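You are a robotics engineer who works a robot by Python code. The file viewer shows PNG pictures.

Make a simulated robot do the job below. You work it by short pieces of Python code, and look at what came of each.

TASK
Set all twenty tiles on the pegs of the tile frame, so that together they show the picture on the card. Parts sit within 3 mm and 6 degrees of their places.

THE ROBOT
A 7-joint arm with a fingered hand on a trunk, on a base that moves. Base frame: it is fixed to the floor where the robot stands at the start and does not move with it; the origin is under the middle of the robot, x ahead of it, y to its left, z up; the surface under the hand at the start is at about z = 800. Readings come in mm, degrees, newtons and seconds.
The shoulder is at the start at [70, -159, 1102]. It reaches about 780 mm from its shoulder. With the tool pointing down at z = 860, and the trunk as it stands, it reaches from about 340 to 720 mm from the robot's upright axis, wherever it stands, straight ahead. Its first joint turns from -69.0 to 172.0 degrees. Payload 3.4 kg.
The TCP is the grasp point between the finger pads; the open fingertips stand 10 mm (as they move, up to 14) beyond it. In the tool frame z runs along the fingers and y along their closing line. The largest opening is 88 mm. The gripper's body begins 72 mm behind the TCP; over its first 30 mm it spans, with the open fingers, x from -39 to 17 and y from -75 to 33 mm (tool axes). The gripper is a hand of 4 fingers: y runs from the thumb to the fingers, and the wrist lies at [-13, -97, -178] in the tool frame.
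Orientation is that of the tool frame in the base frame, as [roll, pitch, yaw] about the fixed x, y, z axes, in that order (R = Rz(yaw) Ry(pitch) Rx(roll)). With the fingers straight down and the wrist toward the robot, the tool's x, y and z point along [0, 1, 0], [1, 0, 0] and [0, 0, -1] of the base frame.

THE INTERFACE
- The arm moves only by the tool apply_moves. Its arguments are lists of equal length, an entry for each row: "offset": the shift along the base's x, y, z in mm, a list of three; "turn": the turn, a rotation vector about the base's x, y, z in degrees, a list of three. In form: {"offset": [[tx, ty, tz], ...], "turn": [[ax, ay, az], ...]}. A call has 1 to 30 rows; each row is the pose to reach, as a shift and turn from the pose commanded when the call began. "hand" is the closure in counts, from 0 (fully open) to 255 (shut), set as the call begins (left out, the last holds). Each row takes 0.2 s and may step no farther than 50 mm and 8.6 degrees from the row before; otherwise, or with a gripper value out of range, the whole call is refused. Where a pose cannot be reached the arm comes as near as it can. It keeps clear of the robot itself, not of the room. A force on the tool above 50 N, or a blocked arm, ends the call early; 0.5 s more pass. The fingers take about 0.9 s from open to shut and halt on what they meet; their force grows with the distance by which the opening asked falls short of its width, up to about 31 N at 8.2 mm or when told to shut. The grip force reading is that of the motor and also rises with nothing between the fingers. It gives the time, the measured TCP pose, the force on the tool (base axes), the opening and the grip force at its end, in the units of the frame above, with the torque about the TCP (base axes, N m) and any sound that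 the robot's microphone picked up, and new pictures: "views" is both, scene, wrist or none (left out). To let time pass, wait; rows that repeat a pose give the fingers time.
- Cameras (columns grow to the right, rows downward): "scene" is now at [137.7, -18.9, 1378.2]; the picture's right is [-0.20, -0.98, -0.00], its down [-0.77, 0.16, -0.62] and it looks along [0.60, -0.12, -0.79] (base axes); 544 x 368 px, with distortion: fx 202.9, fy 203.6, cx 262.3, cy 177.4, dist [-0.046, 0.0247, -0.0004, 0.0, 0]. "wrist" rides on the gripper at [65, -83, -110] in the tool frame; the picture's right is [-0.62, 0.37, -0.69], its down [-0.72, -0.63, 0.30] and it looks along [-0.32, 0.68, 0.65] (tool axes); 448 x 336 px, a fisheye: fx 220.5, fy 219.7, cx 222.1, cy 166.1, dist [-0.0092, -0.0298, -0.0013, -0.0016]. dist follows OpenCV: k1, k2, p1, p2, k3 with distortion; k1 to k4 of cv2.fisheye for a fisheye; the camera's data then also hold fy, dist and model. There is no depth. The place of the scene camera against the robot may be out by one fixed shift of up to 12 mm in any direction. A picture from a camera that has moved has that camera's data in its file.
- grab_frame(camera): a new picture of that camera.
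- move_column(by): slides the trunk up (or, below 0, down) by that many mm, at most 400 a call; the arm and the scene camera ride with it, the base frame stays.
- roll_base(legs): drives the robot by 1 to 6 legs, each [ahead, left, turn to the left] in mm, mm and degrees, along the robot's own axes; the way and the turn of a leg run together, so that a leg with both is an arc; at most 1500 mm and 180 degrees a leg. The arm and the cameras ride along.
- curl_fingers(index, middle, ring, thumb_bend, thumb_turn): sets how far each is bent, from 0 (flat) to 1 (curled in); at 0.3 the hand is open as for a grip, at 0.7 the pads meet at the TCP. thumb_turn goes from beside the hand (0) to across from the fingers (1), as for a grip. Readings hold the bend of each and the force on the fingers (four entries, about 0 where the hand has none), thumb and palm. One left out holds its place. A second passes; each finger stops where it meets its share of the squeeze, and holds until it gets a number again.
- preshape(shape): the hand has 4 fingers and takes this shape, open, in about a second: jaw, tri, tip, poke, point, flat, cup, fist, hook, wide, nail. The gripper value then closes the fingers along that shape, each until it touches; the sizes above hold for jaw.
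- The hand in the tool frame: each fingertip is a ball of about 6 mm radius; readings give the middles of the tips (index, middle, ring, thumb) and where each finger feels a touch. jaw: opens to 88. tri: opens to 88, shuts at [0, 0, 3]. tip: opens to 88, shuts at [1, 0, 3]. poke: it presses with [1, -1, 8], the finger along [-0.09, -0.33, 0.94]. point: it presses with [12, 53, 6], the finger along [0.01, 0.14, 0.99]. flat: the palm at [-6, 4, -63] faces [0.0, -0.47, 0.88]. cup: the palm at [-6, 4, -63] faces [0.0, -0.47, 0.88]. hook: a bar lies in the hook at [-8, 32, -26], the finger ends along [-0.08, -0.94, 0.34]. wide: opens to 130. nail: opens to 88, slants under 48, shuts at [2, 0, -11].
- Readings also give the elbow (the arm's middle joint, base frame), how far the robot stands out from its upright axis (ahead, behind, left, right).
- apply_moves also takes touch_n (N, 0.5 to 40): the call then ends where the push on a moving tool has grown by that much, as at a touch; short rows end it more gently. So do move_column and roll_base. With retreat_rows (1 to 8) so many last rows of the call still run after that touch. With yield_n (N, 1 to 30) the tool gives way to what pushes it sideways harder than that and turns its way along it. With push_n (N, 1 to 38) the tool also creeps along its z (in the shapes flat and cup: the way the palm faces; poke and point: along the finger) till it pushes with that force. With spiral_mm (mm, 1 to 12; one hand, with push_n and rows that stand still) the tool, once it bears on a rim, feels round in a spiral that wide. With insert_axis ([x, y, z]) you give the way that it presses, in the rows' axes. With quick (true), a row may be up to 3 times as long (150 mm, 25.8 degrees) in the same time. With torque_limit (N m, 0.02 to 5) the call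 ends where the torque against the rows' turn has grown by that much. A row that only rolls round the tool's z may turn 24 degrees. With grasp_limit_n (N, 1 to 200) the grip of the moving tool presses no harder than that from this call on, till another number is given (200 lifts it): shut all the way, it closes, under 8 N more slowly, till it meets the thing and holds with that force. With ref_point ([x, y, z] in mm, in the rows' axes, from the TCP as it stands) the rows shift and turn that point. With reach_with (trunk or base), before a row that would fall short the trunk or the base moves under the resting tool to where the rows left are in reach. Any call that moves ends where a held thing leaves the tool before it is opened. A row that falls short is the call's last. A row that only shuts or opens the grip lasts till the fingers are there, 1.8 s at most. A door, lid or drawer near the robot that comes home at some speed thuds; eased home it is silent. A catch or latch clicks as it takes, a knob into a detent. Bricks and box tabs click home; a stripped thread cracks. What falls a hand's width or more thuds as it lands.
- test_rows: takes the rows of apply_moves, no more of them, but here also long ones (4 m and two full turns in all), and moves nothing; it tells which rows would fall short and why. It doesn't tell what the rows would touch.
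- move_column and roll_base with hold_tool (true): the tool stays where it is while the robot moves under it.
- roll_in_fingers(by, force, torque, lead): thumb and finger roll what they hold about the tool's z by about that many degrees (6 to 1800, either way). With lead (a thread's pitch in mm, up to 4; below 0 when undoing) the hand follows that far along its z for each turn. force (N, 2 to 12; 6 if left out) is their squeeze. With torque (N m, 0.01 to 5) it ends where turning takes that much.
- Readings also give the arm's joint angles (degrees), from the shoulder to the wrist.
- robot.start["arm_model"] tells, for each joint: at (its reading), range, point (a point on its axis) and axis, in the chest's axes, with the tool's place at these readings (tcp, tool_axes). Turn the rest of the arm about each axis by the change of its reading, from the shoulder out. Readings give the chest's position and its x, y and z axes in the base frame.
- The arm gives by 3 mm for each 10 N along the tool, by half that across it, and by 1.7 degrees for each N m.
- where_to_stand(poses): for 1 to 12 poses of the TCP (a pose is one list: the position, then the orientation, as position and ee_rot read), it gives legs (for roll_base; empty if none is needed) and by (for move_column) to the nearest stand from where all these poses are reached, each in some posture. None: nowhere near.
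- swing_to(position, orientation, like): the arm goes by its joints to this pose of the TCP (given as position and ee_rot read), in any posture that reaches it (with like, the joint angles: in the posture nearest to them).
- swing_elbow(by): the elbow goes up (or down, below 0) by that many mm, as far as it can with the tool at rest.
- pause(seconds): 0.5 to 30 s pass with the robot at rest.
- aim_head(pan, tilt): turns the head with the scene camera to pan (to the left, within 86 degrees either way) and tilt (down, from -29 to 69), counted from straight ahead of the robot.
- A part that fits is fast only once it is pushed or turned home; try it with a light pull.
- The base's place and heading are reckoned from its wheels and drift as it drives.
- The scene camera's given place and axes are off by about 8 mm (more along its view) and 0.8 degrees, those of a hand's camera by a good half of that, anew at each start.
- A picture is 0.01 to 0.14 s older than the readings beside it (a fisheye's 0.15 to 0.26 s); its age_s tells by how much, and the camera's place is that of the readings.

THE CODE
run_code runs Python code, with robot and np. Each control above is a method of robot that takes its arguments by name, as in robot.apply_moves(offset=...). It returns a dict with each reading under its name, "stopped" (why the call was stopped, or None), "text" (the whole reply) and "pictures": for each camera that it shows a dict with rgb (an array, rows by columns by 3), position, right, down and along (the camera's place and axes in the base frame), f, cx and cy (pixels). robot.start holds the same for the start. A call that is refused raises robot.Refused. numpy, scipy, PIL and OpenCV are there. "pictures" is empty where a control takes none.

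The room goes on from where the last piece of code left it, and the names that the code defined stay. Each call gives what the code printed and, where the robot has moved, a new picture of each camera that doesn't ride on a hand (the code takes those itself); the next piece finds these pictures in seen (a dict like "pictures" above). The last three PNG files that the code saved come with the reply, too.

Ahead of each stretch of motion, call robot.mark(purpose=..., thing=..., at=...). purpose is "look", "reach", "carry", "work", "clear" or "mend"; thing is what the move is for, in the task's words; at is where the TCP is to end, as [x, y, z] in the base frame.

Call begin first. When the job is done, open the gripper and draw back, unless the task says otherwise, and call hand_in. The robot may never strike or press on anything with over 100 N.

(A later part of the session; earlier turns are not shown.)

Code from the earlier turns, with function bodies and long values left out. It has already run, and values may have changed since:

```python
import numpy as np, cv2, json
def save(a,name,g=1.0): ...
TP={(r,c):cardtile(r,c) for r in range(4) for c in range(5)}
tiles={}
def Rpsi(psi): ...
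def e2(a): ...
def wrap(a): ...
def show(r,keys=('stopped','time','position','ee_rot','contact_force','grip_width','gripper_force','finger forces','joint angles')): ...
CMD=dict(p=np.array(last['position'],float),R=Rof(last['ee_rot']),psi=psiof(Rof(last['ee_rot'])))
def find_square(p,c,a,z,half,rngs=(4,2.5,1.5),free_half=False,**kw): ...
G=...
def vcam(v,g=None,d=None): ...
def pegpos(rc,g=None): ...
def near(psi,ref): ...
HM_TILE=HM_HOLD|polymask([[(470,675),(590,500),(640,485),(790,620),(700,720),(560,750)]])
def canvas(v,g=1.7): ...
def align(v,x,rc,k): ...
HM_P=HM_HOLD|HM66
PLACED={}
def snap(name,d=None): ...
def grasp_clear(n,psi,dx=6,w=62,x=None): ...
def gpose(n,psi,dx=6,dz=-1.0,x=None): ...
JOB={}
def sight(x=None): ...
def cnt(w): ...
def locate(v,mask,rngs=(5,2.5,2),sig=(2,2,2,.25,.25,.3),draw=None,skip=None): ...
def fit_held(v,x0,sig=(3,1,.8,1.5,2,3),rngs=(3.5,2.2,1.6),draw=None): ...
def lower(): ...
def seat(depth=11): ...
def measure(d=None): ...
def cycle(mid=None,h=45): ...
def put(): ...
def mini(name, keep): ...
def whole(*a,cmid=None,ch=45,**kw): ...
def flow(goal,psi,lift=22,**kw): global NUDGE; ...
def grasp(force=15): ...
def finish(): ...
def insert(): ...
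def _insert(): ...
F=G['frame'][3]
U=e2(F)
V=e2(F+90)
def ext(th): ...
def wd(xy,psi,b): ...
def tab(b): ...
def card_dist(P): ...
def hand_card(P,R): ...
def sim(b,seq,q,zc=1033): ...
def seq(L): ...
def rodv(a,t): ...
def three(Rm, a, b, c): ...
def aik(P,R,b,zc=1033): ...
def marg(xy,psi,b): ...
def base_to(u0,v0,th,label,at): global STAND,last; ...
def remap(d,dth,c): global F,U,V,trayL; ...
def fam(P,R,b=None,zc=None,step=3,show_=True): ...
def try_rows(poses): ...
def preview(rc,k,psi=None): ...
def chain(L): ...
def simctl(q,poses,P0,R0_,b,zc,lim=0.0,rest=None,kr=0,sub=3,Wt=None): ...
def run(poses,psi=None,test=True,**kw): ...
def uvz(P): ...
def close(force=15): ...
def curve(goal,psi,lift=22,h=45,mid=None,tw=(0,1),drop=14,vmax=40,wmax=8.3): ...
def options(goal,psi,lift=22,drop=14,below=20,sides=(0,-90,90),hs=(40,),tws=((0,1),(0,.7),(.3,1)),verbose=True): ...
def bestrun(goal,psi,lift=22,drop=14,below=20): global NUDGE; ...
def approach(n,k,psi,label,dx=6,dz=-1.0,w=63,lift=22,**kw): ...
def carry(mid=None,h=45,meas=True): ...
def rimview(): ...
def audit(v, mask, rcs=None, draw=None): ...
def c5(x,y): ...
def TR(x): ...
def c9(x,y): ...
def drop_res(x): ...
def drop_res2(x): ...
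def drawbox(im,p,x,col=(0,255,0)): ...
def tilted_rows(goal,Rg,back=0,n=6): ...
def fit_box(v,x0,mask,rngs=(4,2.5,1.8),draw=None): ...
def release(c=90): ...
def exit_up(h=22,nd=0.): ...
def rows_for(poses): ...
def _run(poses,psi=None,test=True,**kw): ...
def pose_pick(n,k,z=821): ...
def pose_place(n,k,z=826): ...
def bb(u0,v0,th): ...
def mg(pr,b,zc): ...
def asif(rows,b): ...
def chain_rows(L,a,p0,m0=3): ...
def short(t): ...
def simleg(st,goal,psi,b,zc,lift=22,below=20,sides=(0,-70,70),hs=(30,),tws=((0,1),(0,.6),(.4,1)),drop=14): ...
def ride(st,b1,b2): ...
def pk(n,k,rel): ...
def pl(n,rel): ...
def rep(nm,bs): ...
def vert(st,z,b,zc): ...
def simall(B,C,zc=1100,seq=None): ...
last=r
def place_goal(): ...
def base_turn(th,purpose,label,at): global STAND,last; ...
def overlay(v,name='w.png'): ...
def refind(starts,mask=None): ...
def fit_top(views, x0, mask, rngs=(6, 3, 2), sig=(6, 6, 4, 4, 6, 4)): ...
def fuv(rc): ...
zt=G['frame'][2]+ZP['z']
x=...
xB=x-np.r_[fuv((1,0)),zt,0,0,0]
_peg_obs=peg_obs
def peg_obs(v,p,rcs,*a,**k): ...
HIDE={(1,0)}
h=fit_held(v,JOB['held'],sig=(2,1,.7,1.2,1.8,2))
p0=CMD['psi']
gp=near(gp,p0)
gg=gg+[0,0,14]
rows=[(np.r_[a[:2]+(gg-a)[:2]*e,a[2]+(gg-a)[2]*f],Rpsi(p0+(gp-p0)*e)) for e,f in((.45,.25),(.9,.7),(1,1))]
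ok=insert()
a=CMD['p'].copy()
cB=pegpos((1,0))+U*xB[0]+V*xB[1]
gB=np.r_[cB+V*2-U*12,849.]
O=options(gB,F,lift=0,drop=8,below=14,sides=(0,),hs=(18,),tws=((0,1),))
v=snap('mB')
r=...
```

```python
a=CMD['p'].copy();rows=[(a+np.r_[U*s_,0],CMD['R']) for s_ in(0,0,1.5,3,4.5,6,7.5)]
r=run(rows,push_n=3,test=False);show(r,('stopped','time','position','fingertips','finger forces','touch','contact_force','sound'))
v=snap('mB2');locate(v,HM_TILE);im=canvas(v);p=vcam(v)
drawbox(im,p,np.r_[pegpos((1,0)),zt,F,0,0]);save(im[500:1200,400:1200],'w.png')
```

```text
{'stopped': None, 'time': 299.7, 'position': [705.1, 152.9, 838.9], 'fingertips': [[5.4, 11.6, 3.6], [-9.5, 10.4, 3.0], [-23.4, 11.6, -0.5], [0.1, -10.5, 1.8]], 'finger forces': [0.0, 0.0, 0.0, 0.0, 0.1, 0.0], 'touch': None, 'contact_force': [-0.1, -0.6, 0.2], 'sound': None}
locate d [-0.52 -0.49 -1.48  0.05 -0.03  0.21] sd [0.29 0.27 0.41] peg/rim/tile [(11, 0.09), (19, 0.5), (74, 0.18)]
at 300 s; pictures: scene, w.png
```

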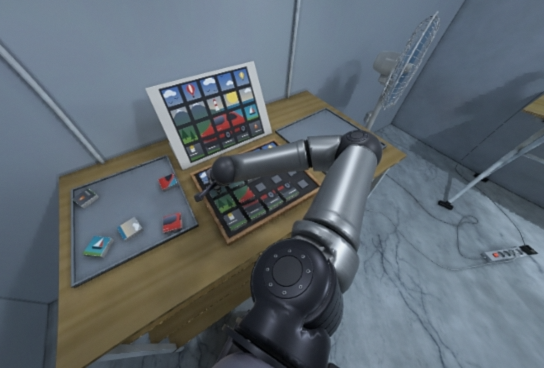

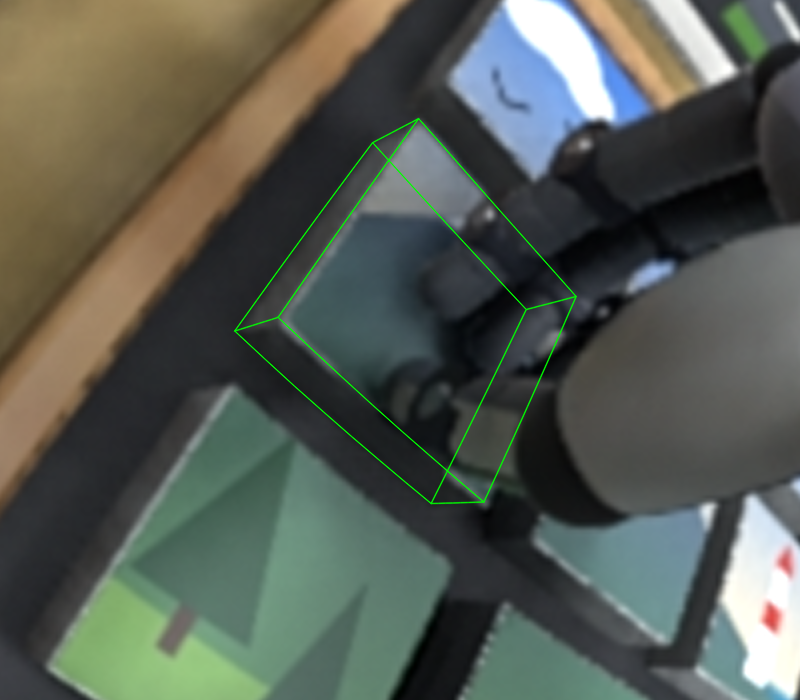

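```python
PLACED[(1,0)]='mountB';HIDE=set()
def bestrun(goal,psi,lift=22,drop=14,below=20,**kw):
    O=options(goal,psi,lift,drop,below,verbose=False)
    if not O: O=options(goal,psi,lift,drop,below,sides=(-130,-45,0,45,130),hs=(25,90),verbose=True)
    if not O: raise RuntimeError('no path')
    return run(O[0],psi,**kw)
def approach(n,k,psi,label,dx=6,dz=0.0,w=63,lift=22,**kw):
    tg,psi=gpose(n,psi,dx,dz);assert abs(wrap(psi-tiles[n]['fine'][2]-90*k))<1
    JOB.clear();JOB.update(n=n,k=k,label=label,dx=dx,dz=dz,w=w,rc=tiles[n]['rc'])
    print('clearance',grasp_clear(n,psi,dx,w))
    robot.mark(purpose='reach',thing=label,at=tg.tolist())
    r=bestrun(tg+[0,0,33],psi,lift=lift,drop=14,below=33,**kw);show(r,('stopped','time','position','contact_force','elbow','joint angles'))
    if r['stopped']: return False
    return sight()
robot.mark(purpose='clear',thing='left mountain tile',at=(CMD['p']+[0,0,16]).tolist())
a=CMD['p'].copy();r=run([(a+[0,0,z],CMD['R']) for z in(6,16)],test=False)
tg,ps=gpose('sea',F-78,6,0);O=options(tg+[0,0,33],ps,0,14,33,hs=(25,));print(len(O),grasp_clear('sea',ps,6,62))
v=snap('mB3');locate(v,HM_TILE);x,n_,e_,_=fit_top([(v,G['frame'],HM_P)],np.r_[fuv((1,0)),zt,0,0,0],None,rngs=(3,2));print((x-np.r_[fuv((1,0)),zt,0,0,0]).round(1),n_,e_);overlay(v)
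```

```text
0 25 (0, 1) 13 margin 0.0 elbow 1050.0 card 124 [  79.   15.   88.   54. -117. -111.  144.] every row is in reach
0 25 (0, 0.7) 14 margin 0.0 elbow 1058.0 card 124 [  81.   15.   84.   54. -113. -110.  145.] every row is in reach
0 25 (0.3, 1) 15 margin 0.0 elbow 1049.0 card 124 [  79.   15.   89.   54. -117. -112.  144.] every row is in reach
-90 25 (0, 1) 13 margin 0.0 elbow 1046.0 card 78 [  78.   15.   91.   54. -119. -112.  144.] every row is in reach
-90 25 (0, 0.7) 15 margin 0.0 elbow 1049.0 card 87 [  79.   15.   89.   54. -117. -112.  144.] every row is in reach
-90 25 (0.3, 1) 15 margin 0.0 elbow 1046.0 card 71 [  78.   15.   91.   54. -119. -112.  144.] every row is in reach
90 25 (0, 1) 13 margin 0.0 elbow 1058.0 card 135 [  82.   15.   84.   54. -112. -110.  145.] every row is in reach
90 25 (0, 0.7) 15 margin 0.0 elbow 1066.0 card 130 [  85.   15.   76.   54. -105. -106.  146.] every row is in reach
90 25 (0.3, 1) 15 margin 0.0 elbow 1053.0 card 137 [  80.   15.   86.   54. -115. -110.  145.] every row is in reach
9 ((6.3, 'boat'), array([96.4, 82.7, 69.1, 74.7]))
locate d [-0.23 -0.81 -3.12  0.01 -0.11  0.11] sd [0.31 0.26 0.41] peg/rim/tile [(12, 0.17), (19, 0.29), (80, 0.18)]
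[-0.3 -0.1 -0.2 -0.   0.2  2.7] [24] 0.20131276477003573
at 300 s; pictures: scene, w.png
```

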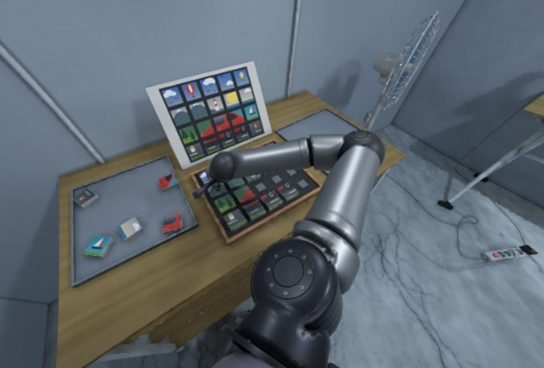

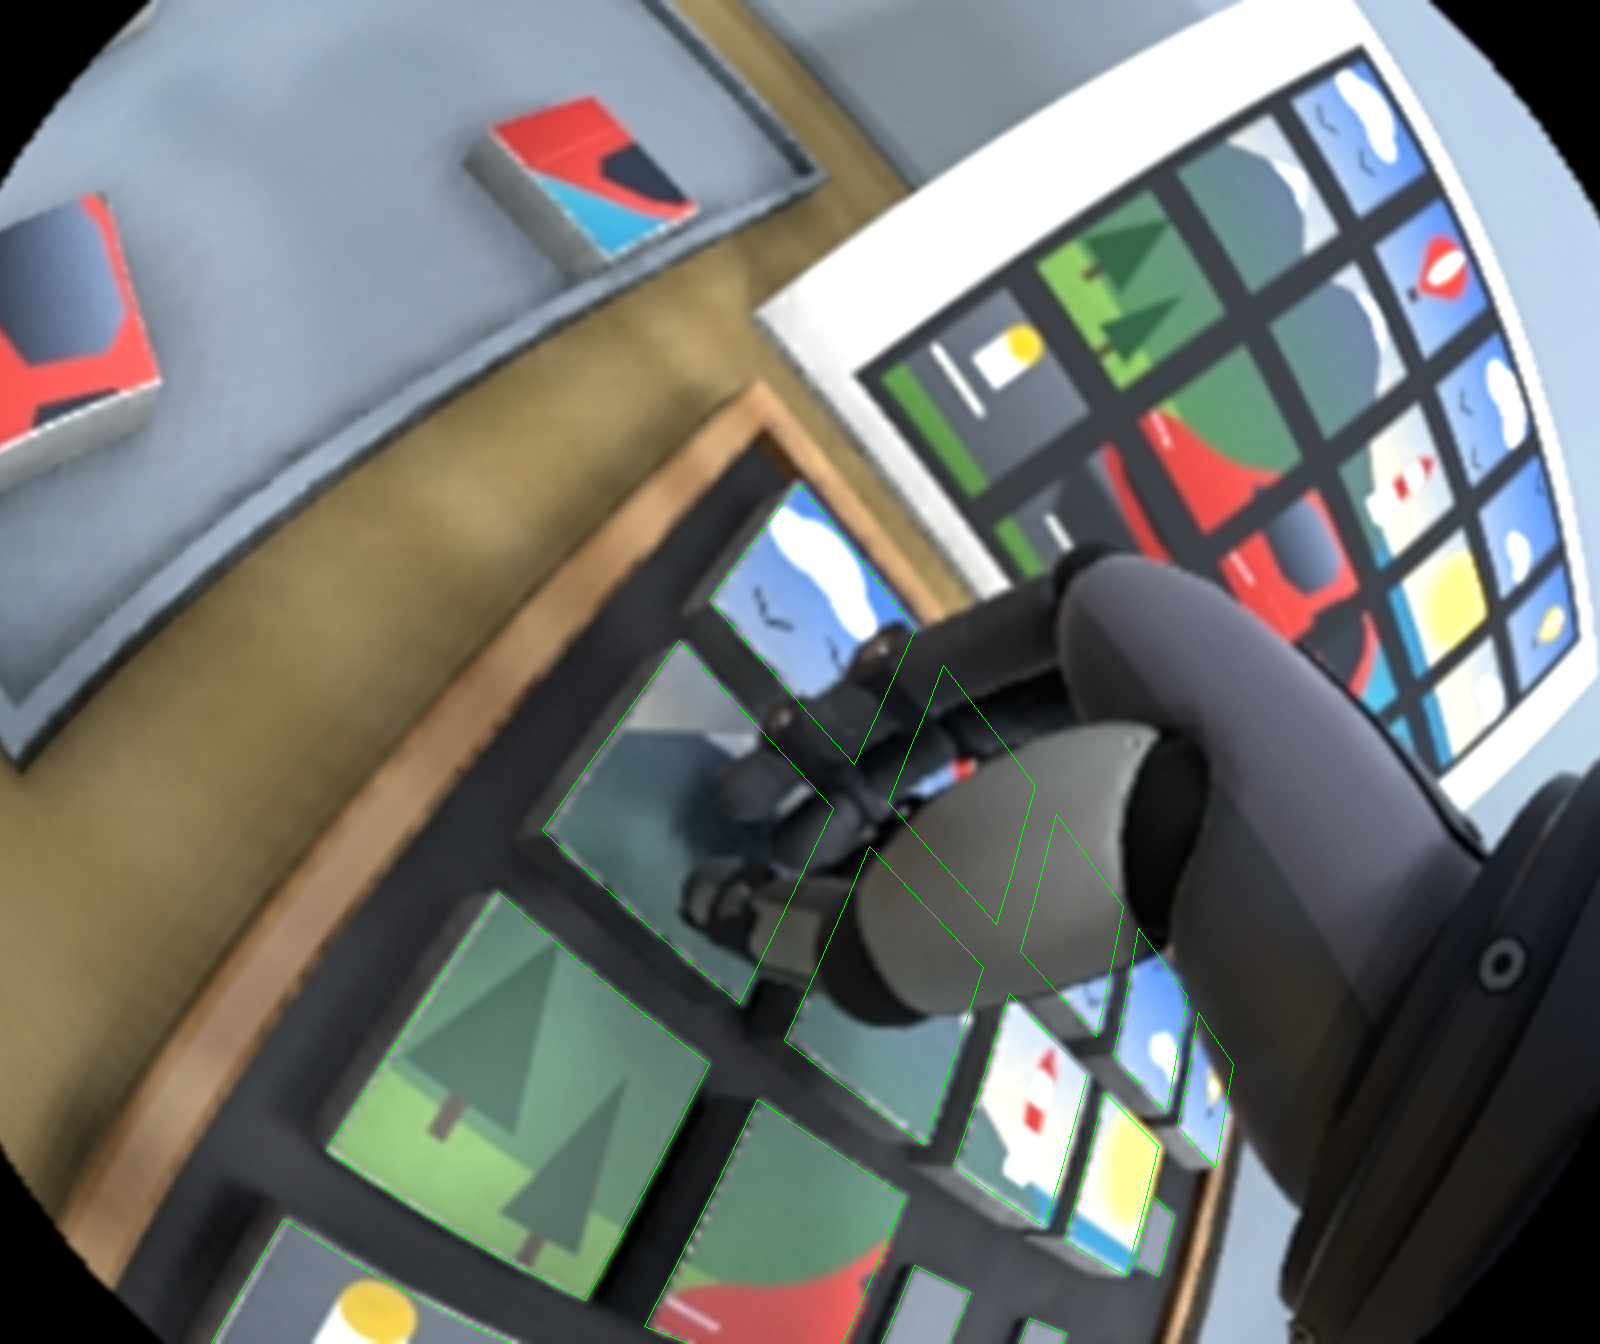

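```python
JOB.clear();JOB.update(n='sea',k=0,label='sea tile',dx=6,dz=0.,w=62,rc=tiles['sea']['rc'])
O=options(tg+[0,0,33],ps,0,14,33,hs=(18,),sides=(50,),tws=((0,.75),))
robot.mark(purpose='reach',thing=JOB['label'],at=tg.tolist())
r=run(O[0],ps,hand=cnt(64));show(r,('stopped','time','position','contact_force','grip_width','elbow','joint angles'))
if not r['stopped']:
    print(sight());p=vcam(JOB['vh'])
    for n in('boat','windshield','rear','cone'):
        x=tiles[n]['fine'];o=find_square(p,x[:2],x[2],G['tz'],G['th'],mask=HM_P,rngs=(5,3,2,1.5),nseg=6)
        if o is not None: print(n,x.round(1),o[0][:3].round(1),o[1].round(2),np.bincount([k[0] for k in o[2]],minlength=4))
```

```text
50 18 (0, 0.75) 14 margin 0.0 elbow 1061.0 card 127 [  83.   15.   81.   54. -110. -108.  146.] every row is in reach
preview: lowest elbow [ 480.  283. 1063.] end [  88.   16.   79.   57. -105. -110.  146.] [ 487.  479. 1086.] card hand/elbow 127 322
{'stopped': None, 'time': 304.4, 'position': [816.9, 414.6, 854.6], 'contact_force': [-0.6, 0.5, 0.3], 'grip_width': 62.8, 'elbow': [616.2, 308.1, 1107.3], 'joint angles': [86.5, 15.7, 75.4, 56.1, -103.6, -106.2, 147.0]}
sea was [812.5 415.1 -95.7] now [813.4 416.1 -96.6] rms 0.22 [5 6 3 2] card match [(((1, 3), 0), 0.814), (((1, 0), 3), 0.81)]
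False
boat [830.8 500.6 -50.5] [832.  502.3 -54.9] 0.54 [6 5 0 6]
rear [ 877.   235.  -106.7] [ 878.1  236.4 -106.6] 0.29 [6 6 6 6]
at 304 s; pictures: scene, w.png
```

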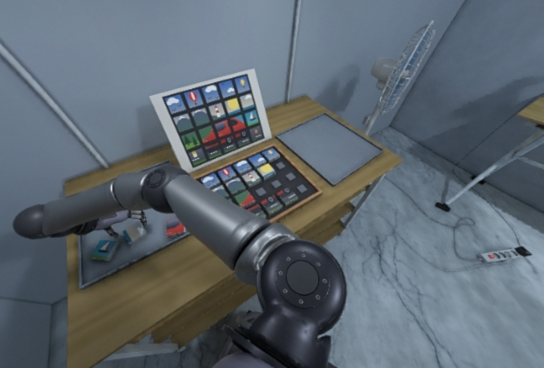

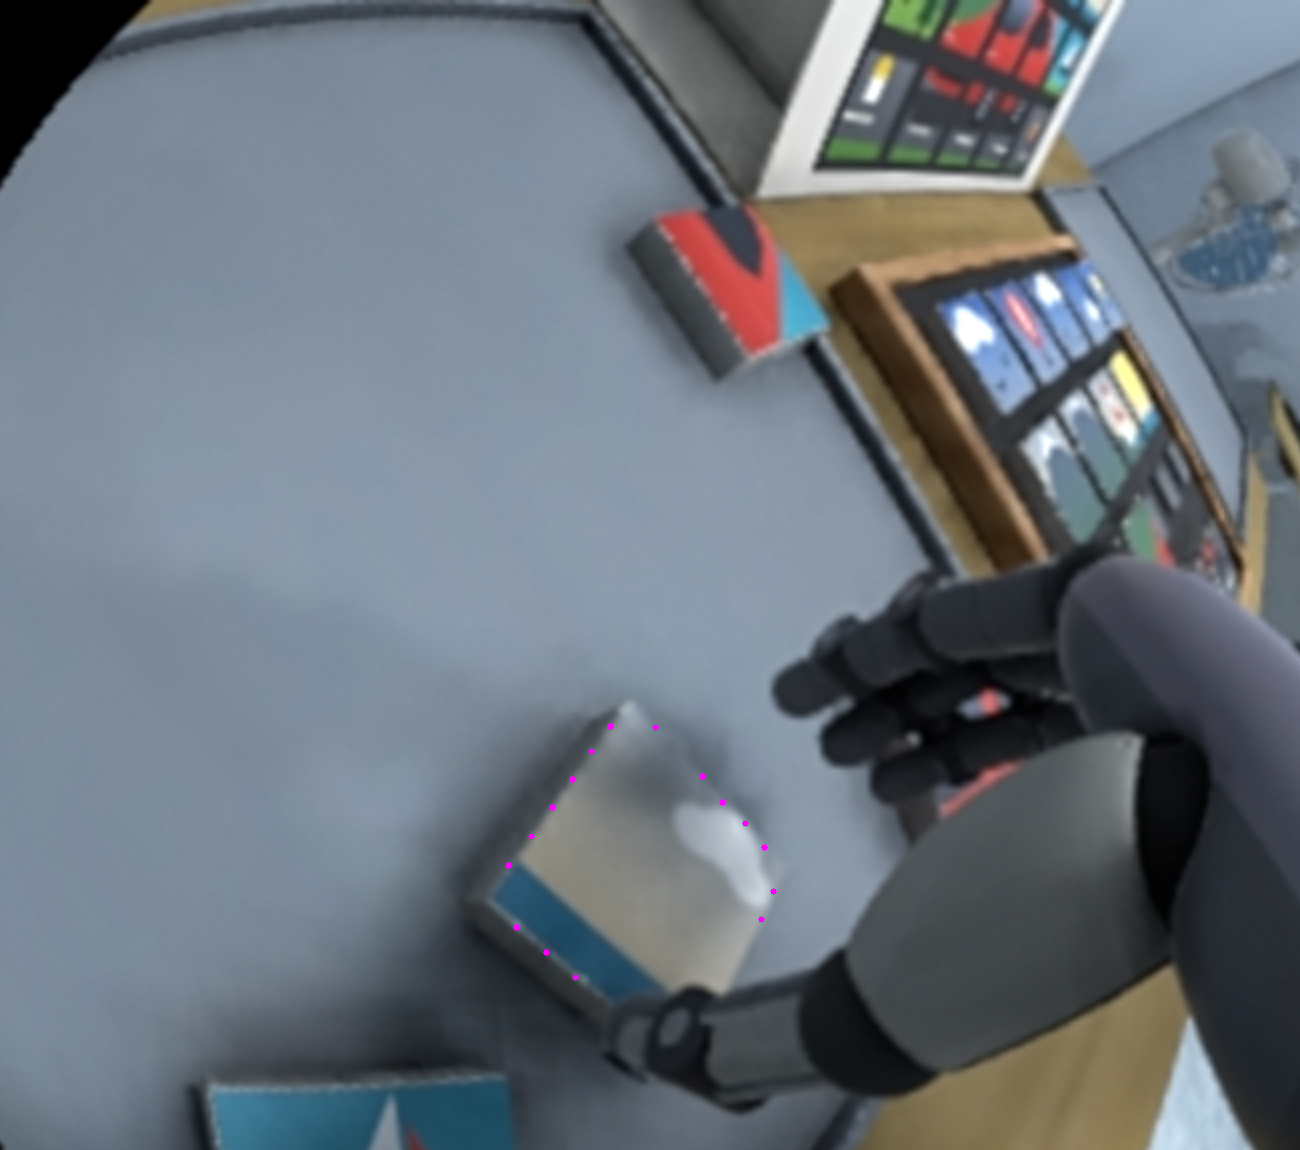

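```python
tiles['rear']['fine']=np.array([878.1,236.4,-106.6]);tiles['boat']['fine'][:2]+=[1,1.3]
print(grasp_clear('sea',gpose('sea',CMD['psi'],x=JOB['x'])[1],6,62,JOB['x']))
JOB['dz']=0.3;ok=grasp();print(ok)
if ok: ok=carry();print(ok)
```

```text
((6.6, 'boat'), array([96.4, 82.7, 69.1, 75.8]))
before closing: card match [(((1, 4), 0), 0.87), (((1, 1), 3), 0.824)] 0.87
open fit [-4.  -2.7 -1.4] 1.1
grip 49.1 [4.3, 2.0, 1.3, 0.0, 7.5, 0.1] [[5.4, 25.8, 3.0], [-8.9, 26.4, 3.5], [-23.5, 25.5, 0.1], [0.4, -28.8, 2.0]] [0.1, 0.0, 0.0]
held [-5.18 -2.81  0.65 -0.64  0.83  0.31] {'top+x': (7, 0.0), 'top-y': (2, -0.43), 'top+y': (7, 0.12), 'bot+x': (6, 2.29), 'bot-y': (2, 0.59), 'vert+y': (1, 0.14)} 0.62
True
preview: lowest elbow [ 249.  113. 1081.] end [110. 121.  63.  88. -99. -43.  -1.] [ 249.  113. 1081.] card hand/elbow 103 344
{'stopped': None, 'time': 313.0, 'position': [633.0, -106.7, 843.7], 'contact_force': [-0.3, 0.6, -1.6], 'grip_width': 45.8, 'finger forces': [8.2, 4.6, 2.5, 0.0, 15.0, 0.0], 'elbow': [276.6, 31.0, 1075.2], 'joint angles': [112.4, 121.7, 62.5, 88.2, -101.1, -45.1, -1.0]}
locate d [0.91 0.09 0.23 0.05 0.32 0.16] sd [0.12 0.14 0.22] peg/rim/tile [(24, 0.5), (2, 0.24), (88, 0.14)]
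held [-4.91 -1.36  0.22  0.02 -1.07  1.86] {'top+x': (7, 0.3), 'top-y': (3, 0.0), 'top+y': (7, 0.21), 'bot+x': (6, -0.19), 'bot-y': (2, 0.05), 'vert+y': (1, 0.11)} 0.43
tile bottom off peg (tool x,y): [ 1.26 -0.41] above peg 12.66 dpsi 0.68 tilt [ 0.8 -1.2]
True
at 313 s; pictures: scene, g.png, w.png
```

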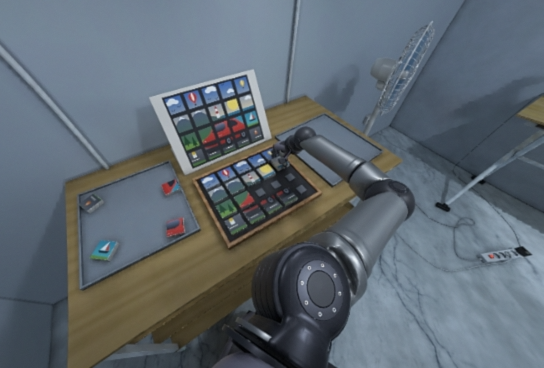

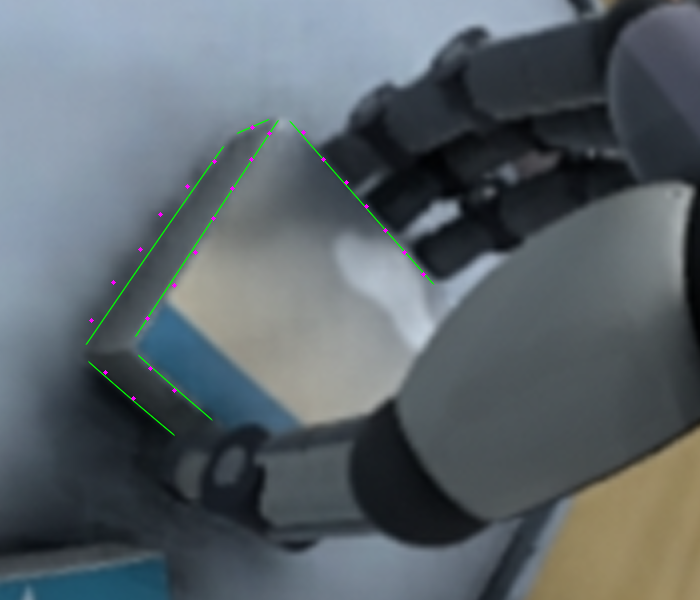

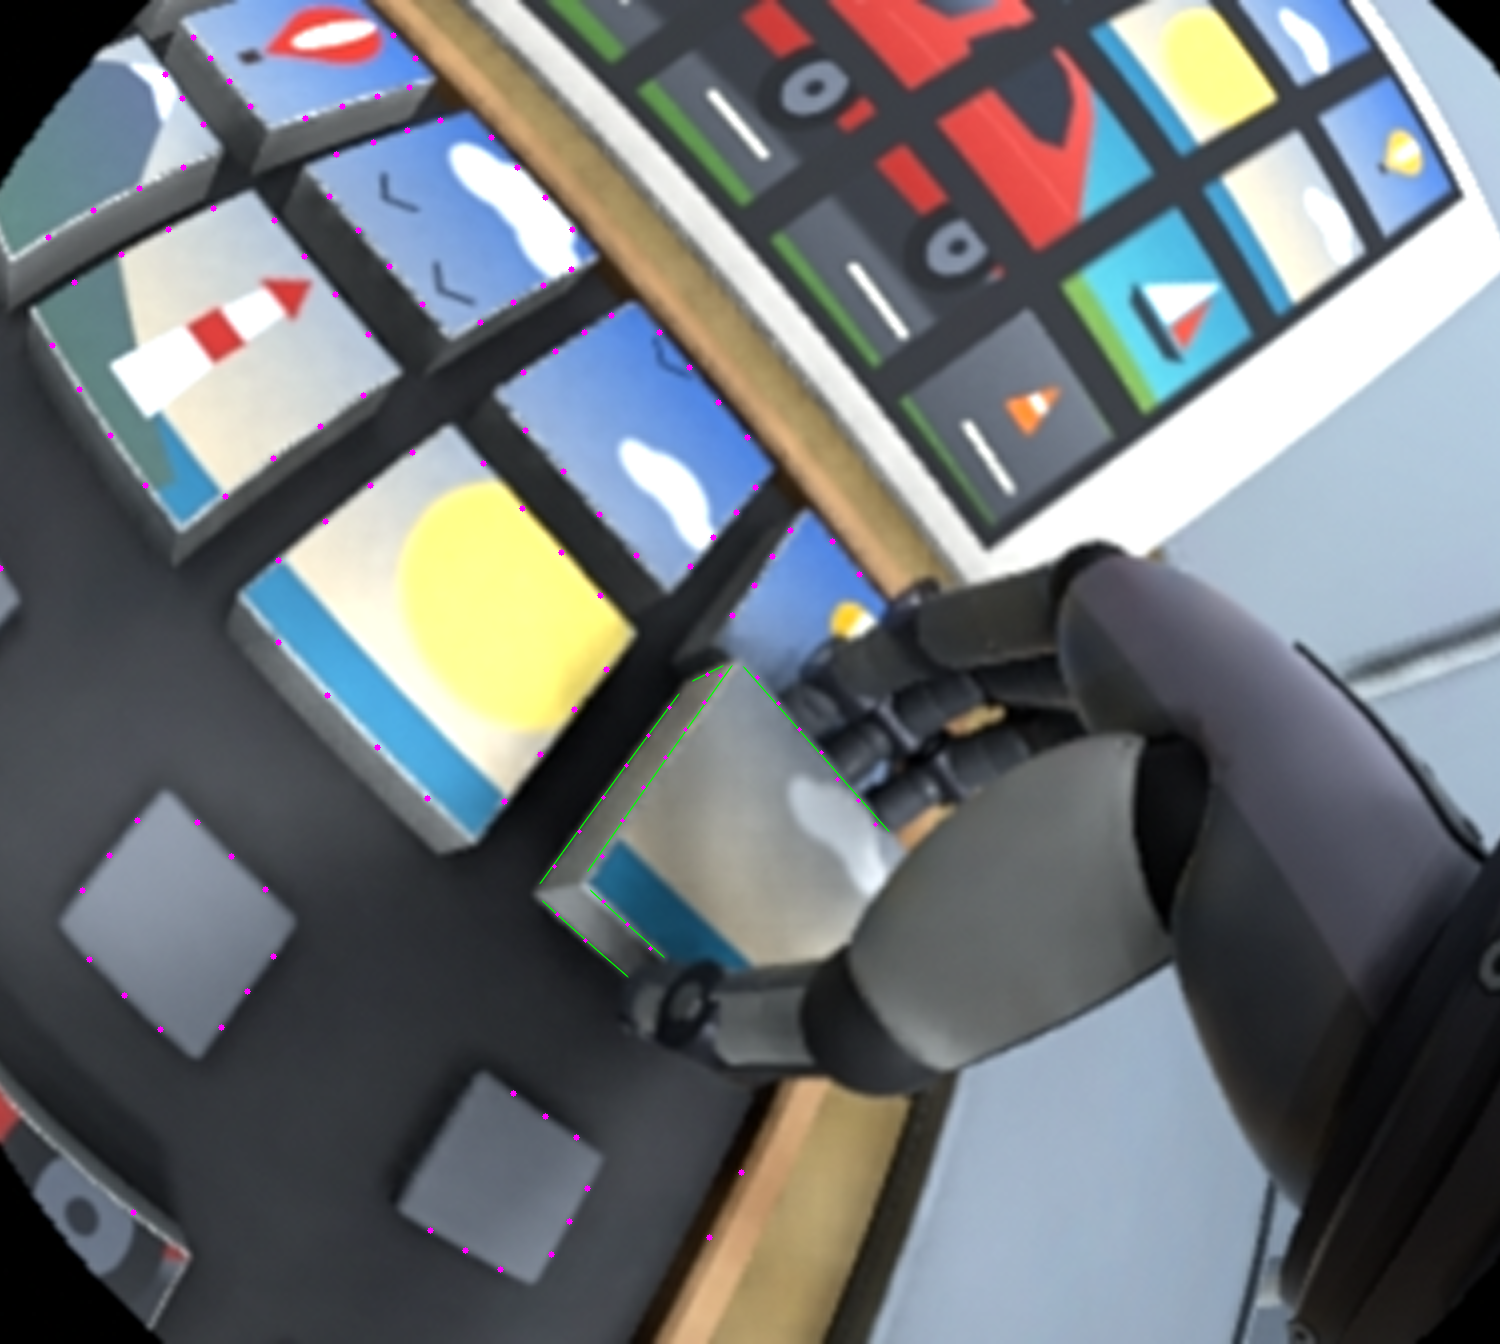

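```python
def release2():
    global last
    robot.mark(purpose='clear',thing=JOB['label'],at=(CMD['p']+[0,0,22]).tolist())
    r_,c_=JOB['rc'];k=JOB['k']%4;dr,dc=[(-1,0),(0,-1),(1,0),(0,1)][k]
    nf=(r_+dr,c_+dc) in PLACED;nt=(r_-dr,c_-dc) in PLACED
    T=np.array(last['fingertips'])[:,1];y=((T[:3].mean()+T[3])/2+JOB['h'][1])/2
    bf=.455+(32.5-(y+26.8+(6.2 if nf else 9)))/125;bt=.449+(34.8-(-y+26.8+(6.3 if nt else 10)))/125
    r=robot.curl_fingers(index=round(bf,3),middle=round(bf+.005*nf,3),ring=round(bf,3),thumb_bend=round(bt,3));last=r
    print('release: neighbour fingers/thumb',nf,nt,'y',round(y,1),'bends',round(bf,3),round(bt,3),r['bend'],r['finger forces'],r['contact_force'],r['fingertips'],r.get('touch'))
    PLACED[JOB['rc']]=JOB['n'];f=r['finger forces'];return max(f[:3])<2 and f[4]<2 and min(max(f[:3]),f[4])<.3
ok=insert();print(ok,last['fingertips'],last['bend'],last['finger forces'])
if ok: ok=release2();print(ok)
```

```text
seat stopped in row 10 [-0.9, 1.6, 1.0] [634.3, -107.8, 828.5] aim [ 635.2 -108.4  833.8] None
locate d [ 0.77  0.59 -0.4   0.1   0.23  0.07] sd [0.11 0.12 0.2 ] peg/rim/tile [(23, 0.6), (2, 0.1), (79, 0.16)]
held [-5.18 -1.92  0.32 -0.19  0.37  1.82] {'top+x': (7, 0.05), 'top-y': (3, -0.15), 'top+y': (7, 0.08), 'bot+x': (6, -0.06), 'bot-y': (2, 0.01), 'vert+y': (1, 1.96)} 0.28
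tile bottom off peg (tool x,y): [-0.02  0.15] above peg -4.3 dpsi 0.44 tilt [0.3 0.3]
True [[5.3, 28.4, 2.5], [-8.5, 29.2, 2.6], [-24.0, 29.1, 0.5], [0.4, -32.4, 2.0]] [0.5, 0.5, 0.5, 0.51, 1.0] [8.6, 7.7, 2.4, 0.0, 16.6, 0.0]
release: neighbour fingers/thumb True False y -1.8 bends 0.466 0.418 [0.47, 0.48, 0.47, 0.4, 1.0] [0.1, 3.9, 0.0, 0.0, 0.1, 0.1] [-1.3, 1.7, 2.7] [[5.4, 30.7, 3.4], [-9.0, 30.2, 3.2], [-24.3, 31.7, -0.5], [-5.6, -39.9, 2.1]] [None, [-9.6, 39.2, 1.7], None, None]
False
at 317 s; pictures: scene, w.png
```

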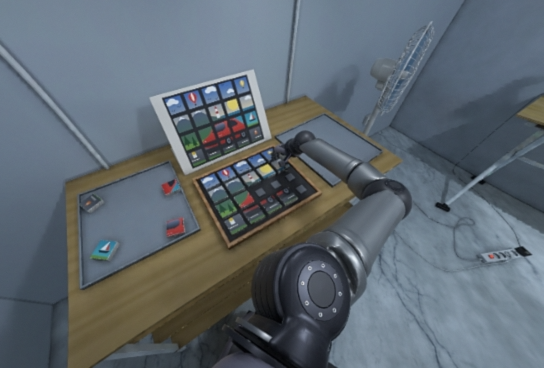

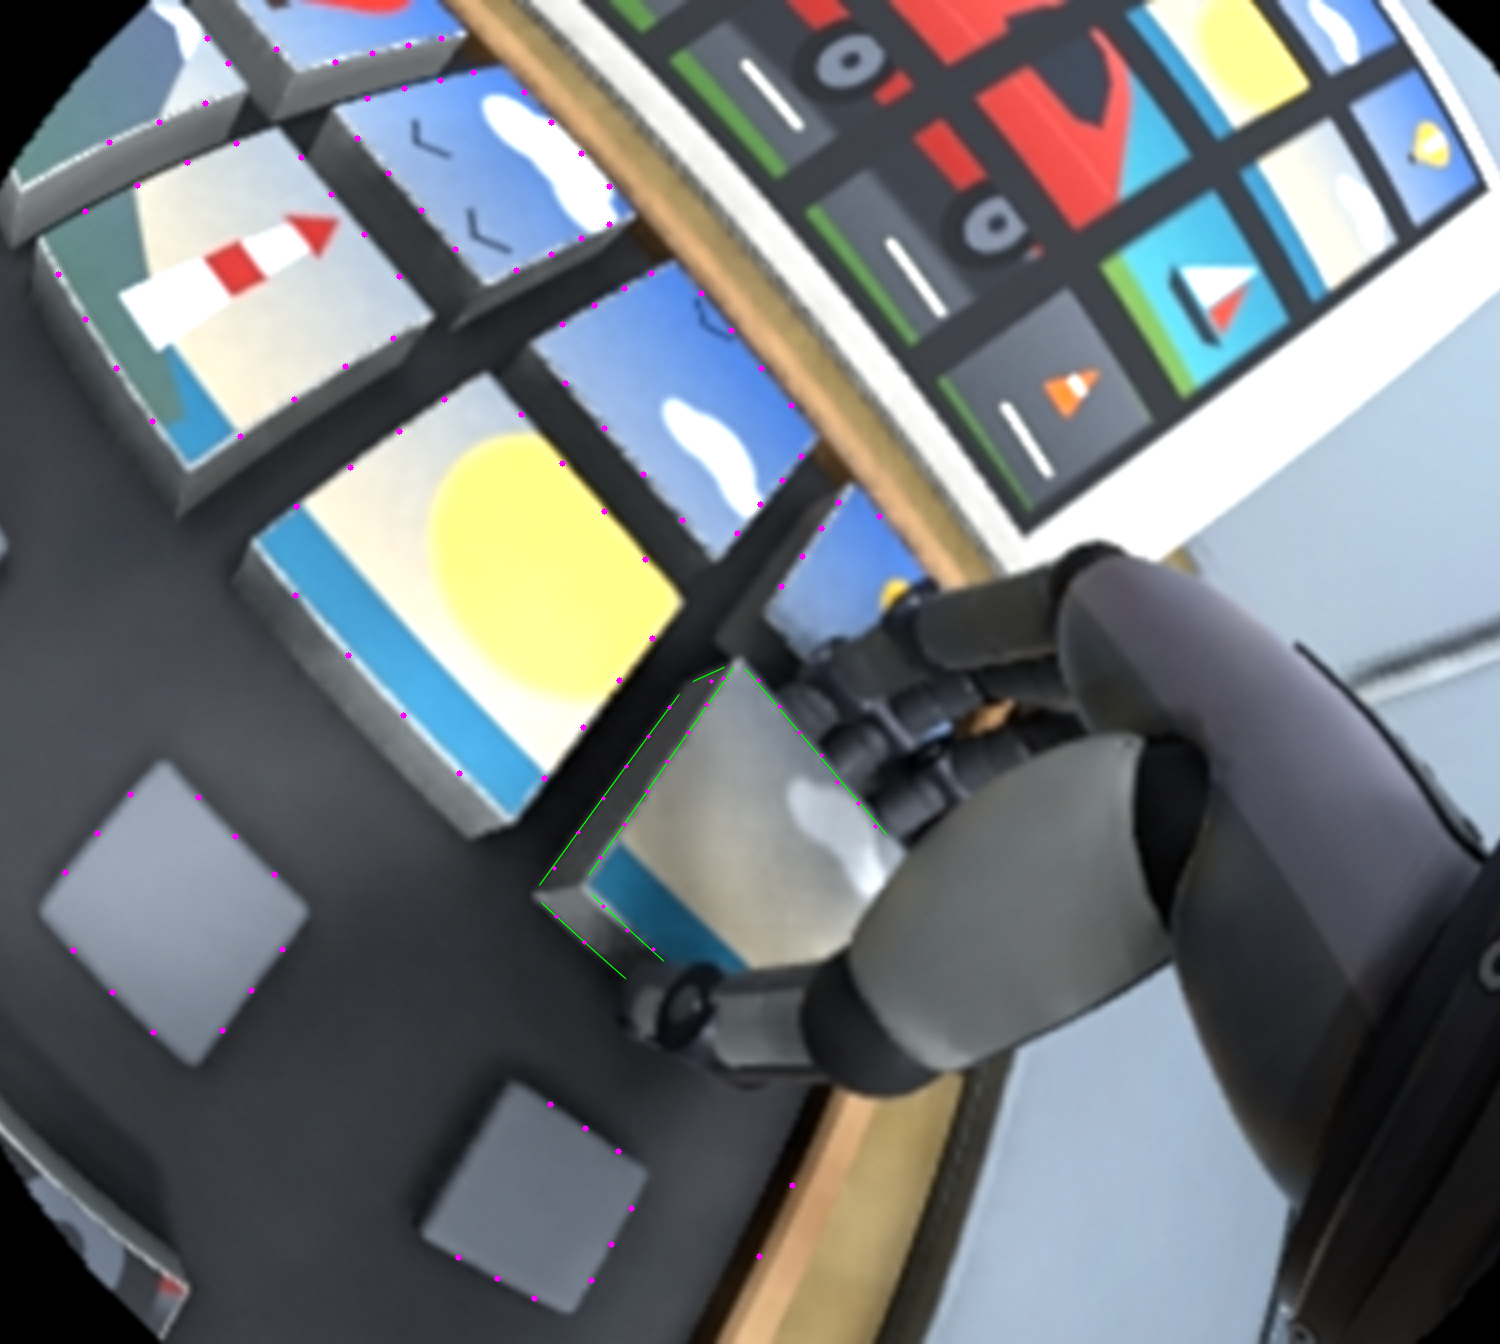

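```python
def exit_up(h=22,nd=0.):
    a=CMD['p']+np.r_[nd*e2(CMD['psi']),0];r=run([(a+[0,0,z],CMD['R']) for z in(1.5,5,11,h)]);show(r,('stopped','time','position','contact_force','grip_width','finger forces'))
    v=snap('exit',JOB['vp']['d']);rc=JOB['rc'];locate(v,HM_P);o=audit(v,HM_P);print(o);overlay(v)
    return rc in o and max(abs(o[rc][0]),abs(o[rc][1]))<2.5
print(exit_up())
```

```text
{'stopped': None, 'time': 318.5, 'position': [634.4, -108.7, 849.2], 'contact_force': [-0.1, 0.1, -0.5], 'grip_width': 56.9, 'finger forces': [0.1, 0.1, 0.0, 0.0, 0.0, 0.0]}
locate d [ 1.14  1.11 -1.53  0.08  0.23  0.17] sd [0.13 0.14 0.22] peg/rim/tile [(24, 0.45), (2, 0.25), (99, 0.16)]
{(0, 4): (0.6, 0.3, 0.6, 0.11), (0, 1): (-0.6, -0.2, 0.4, 0.11), (0, 3): (0.1, -0.0, -0.0, 0.12), (1, 3): (0.7, -0.1, 0.2, 0.13), (1, 2): (-0.0, -0.2, -0.0, 0.1), (0, 2): (0.6, 0.1, 0.4, 0.11), (1, 4): (-0.0, 0.0, -0.5, 0.17)}
True
at 318 s; pictures: scene, w.png
```

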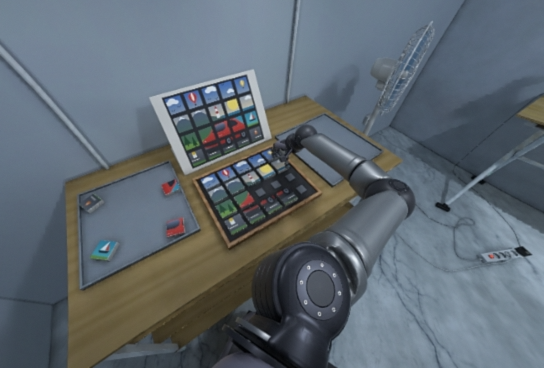

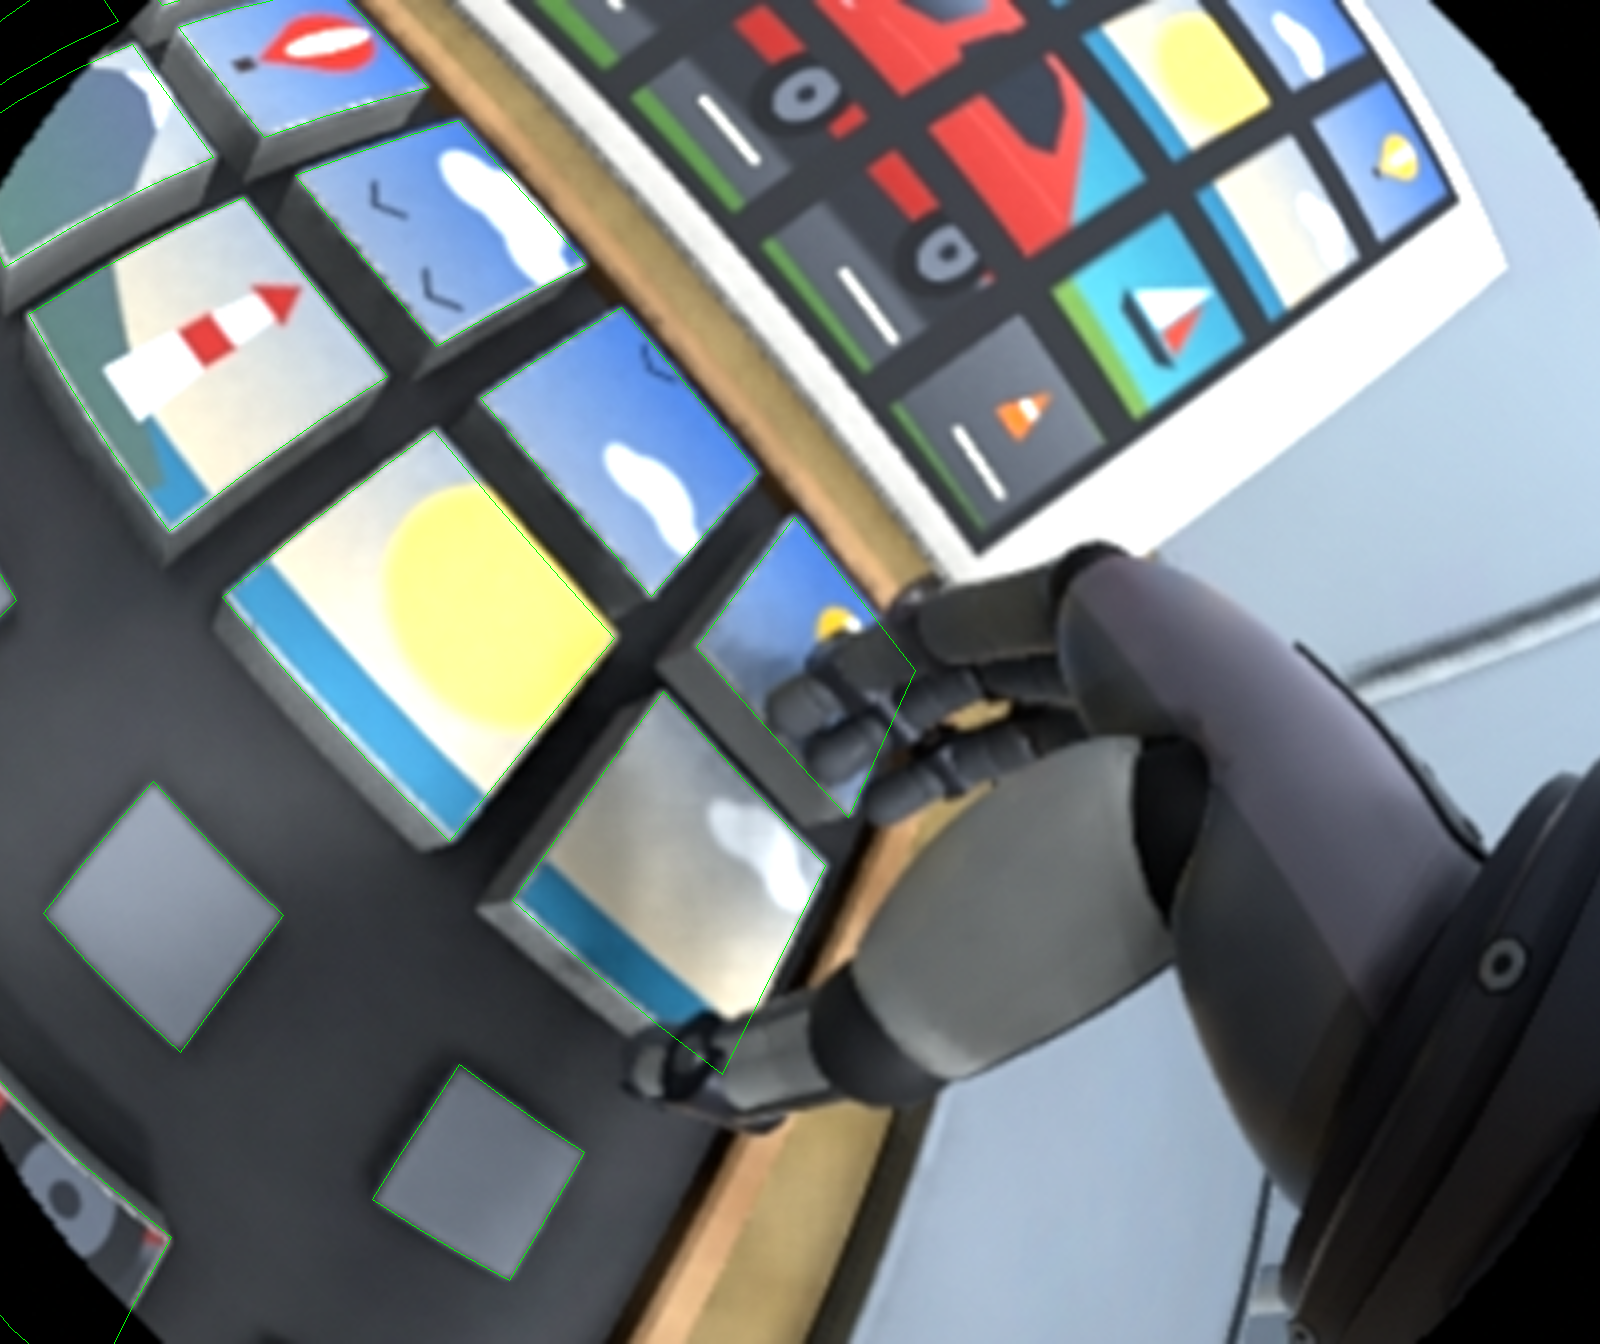

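```python
tiles['windshield']['fine'][:2]+=[1,1.2]
ok=approach('windshield',1,F+75,'windshield tile',dx=6,dz=.3,w=63,lift=0,hand=cnt(64));print(ok)
if ok: print(grasp_clear('windshield',gpose('windshield',CMD['psi'],x=JOB['x'])[1],6,63,JOB['x']))
```

```text
clearance ((112.7, 'rear'), array([29.7, 43.2, 56.8, 15.9]))
preview: lowest elbow [ 244.  113. 1077.] end [103.  76.  56. 112. -84. -33. -17.] [ 433.  202. 1139.] card hand/elbow 113 406
{'stopped': None, 'time': 322.4, 'position': [727.9, 325.6, 853.9], 'contact_force': [0.2, 0.7, 0.2], 'elbow': [478.5, 59.6, 1138.6], 'joint angles': [103.8, 75.3, 55.3, 111.4, -84.7, -33.0, -16.3]}
windshield was [731.5 320.8 -33.2] now [731.8 319.2 -33.5] rms 0.44 [1 6 6 3] card match [(((2, 2), 0), 0.942), (((2, 1), 0), 0.798)]
True
((111.3, 'rear'), array([30.7, 44.2, 57.8, 16.6]))
at 322 s; pictures: scene, w.png
```

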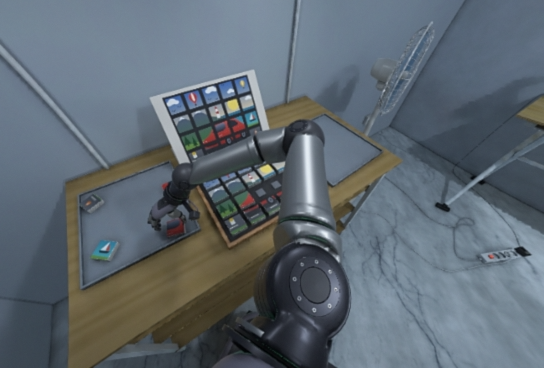

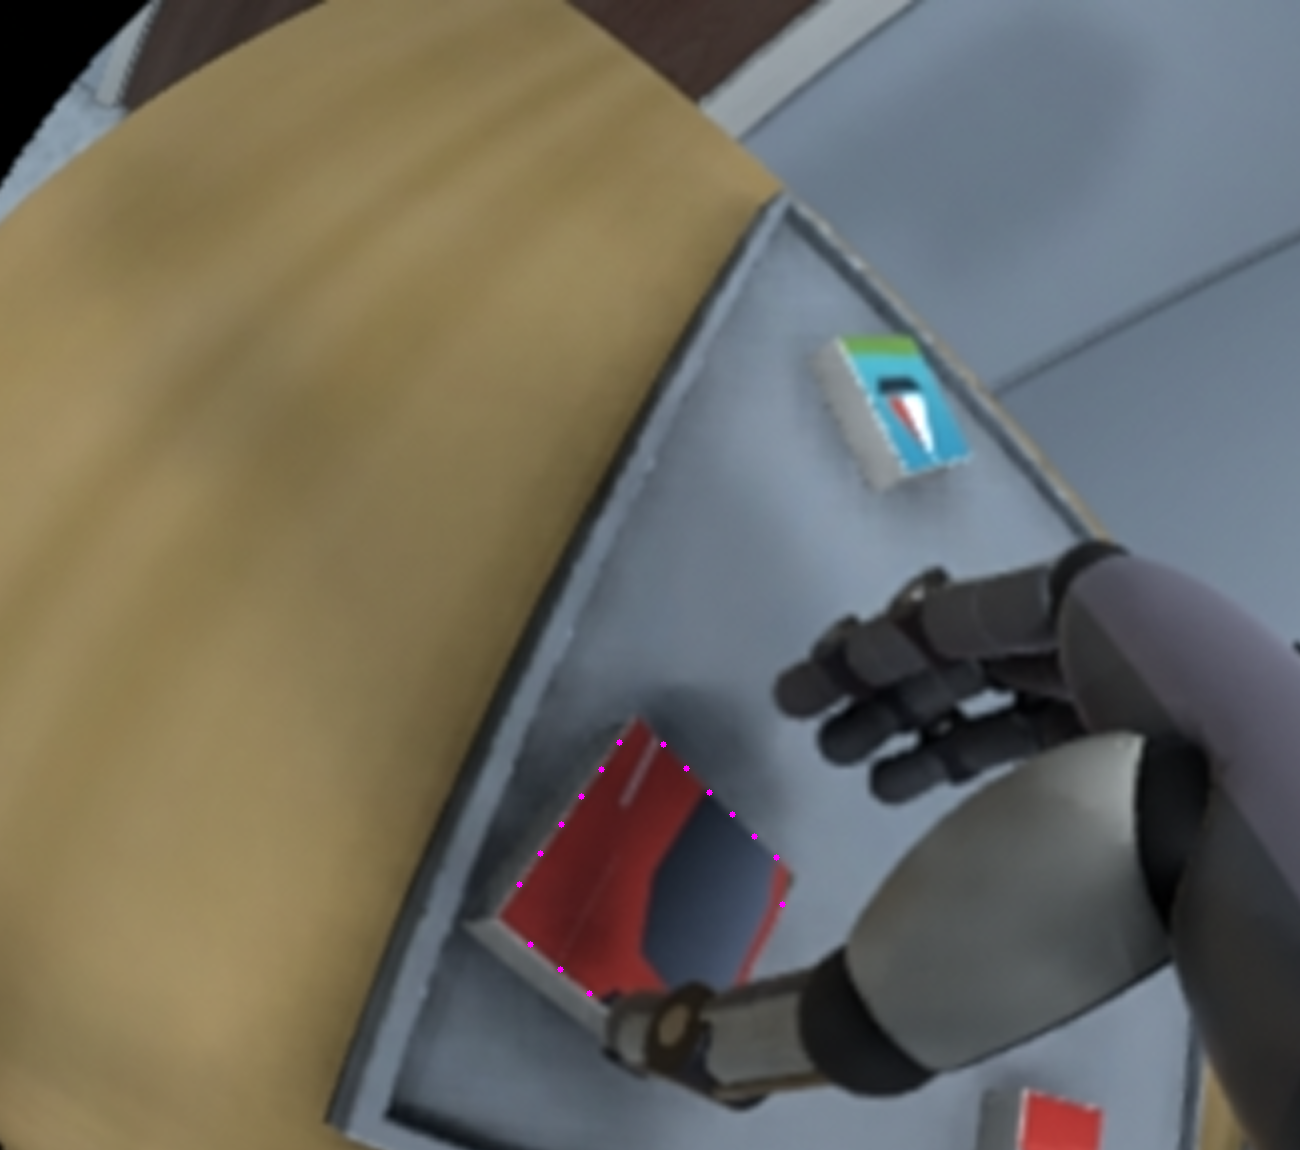

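```python
ok=grasp();print(ok)
if ok: ok=carry();print(ok)
```

```text
before closing: card match [(((2, 2), 0), 0.926), (((2, 1), 0), 0.811)] 0.93
open fit [-5.5 -1.3  1.4] 0.37
grip 48.9 [6.9, 3.7, 2.5, 0.1, 12.9, 0.0] [[5.2, 27.6, 2.8], [-9.2, 25.3, 2.8], [-23.3, 25.9, -0.5], [0.9, -28.1, 3.1]] [0.4, 0.5, 0.8]
held [-5.47 -1.03  0.08 -0.05 -0.44  2.01] {'top+x': (7, 0.01), 'top-y': (3, 0.08), 'top+y': (5, 0.09), 'bot+x': (6, -2.1), 'bot-y': (2, -0.03), 'vert+y': (1, 2.79)} 0.3
True
preview: lowest elbow [ 286.  117. 1090.] end [111. 113.  58.  89. -60. -76. -93.] [ 287.  118. 1090.] card hand/elbow 201 400
{'stopped': None, 'time': 329.4, 'position': [604.0, 41.0, 844.8], 'contact_force': [0.4, 0.5, -0.1], 'grip_width': 48.3, 'finger forces': [7.4, 4.5, 2.5, 0.0, 14.4, 0.0], 'elbow': [313.2, 23.9, 1086.4], 'joint angles': [112.4, 113.3, 58.0, 89.0, -61.5, -77.0, -91.4]}
locate d [-0.85 -0.67 -1.22  0.01 -0.02  0.09] sd [0.21 0.13 0.22] peg/rim/tile [(9, 0.21), (119, 0.24)]
held [-5.73 -1.92  0.22  0.32  0.56  1.8 ] {'top+x': (7, -0.02), 'top-y': (2, 0.05), 'top+y': (5, -0.24), 'bot+x': (6, 0.02), 'bot-y': (2, -0.11), 'vert+y': (1, 0.06)} 0.11
tile bottom off peg (tool x,y): [ 1.21 -1.59] above peg 11.62 dpsi 0.09 tilt [0.8 0.6]
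True
at 329 s; pictures: scene, g.png, w.png
```

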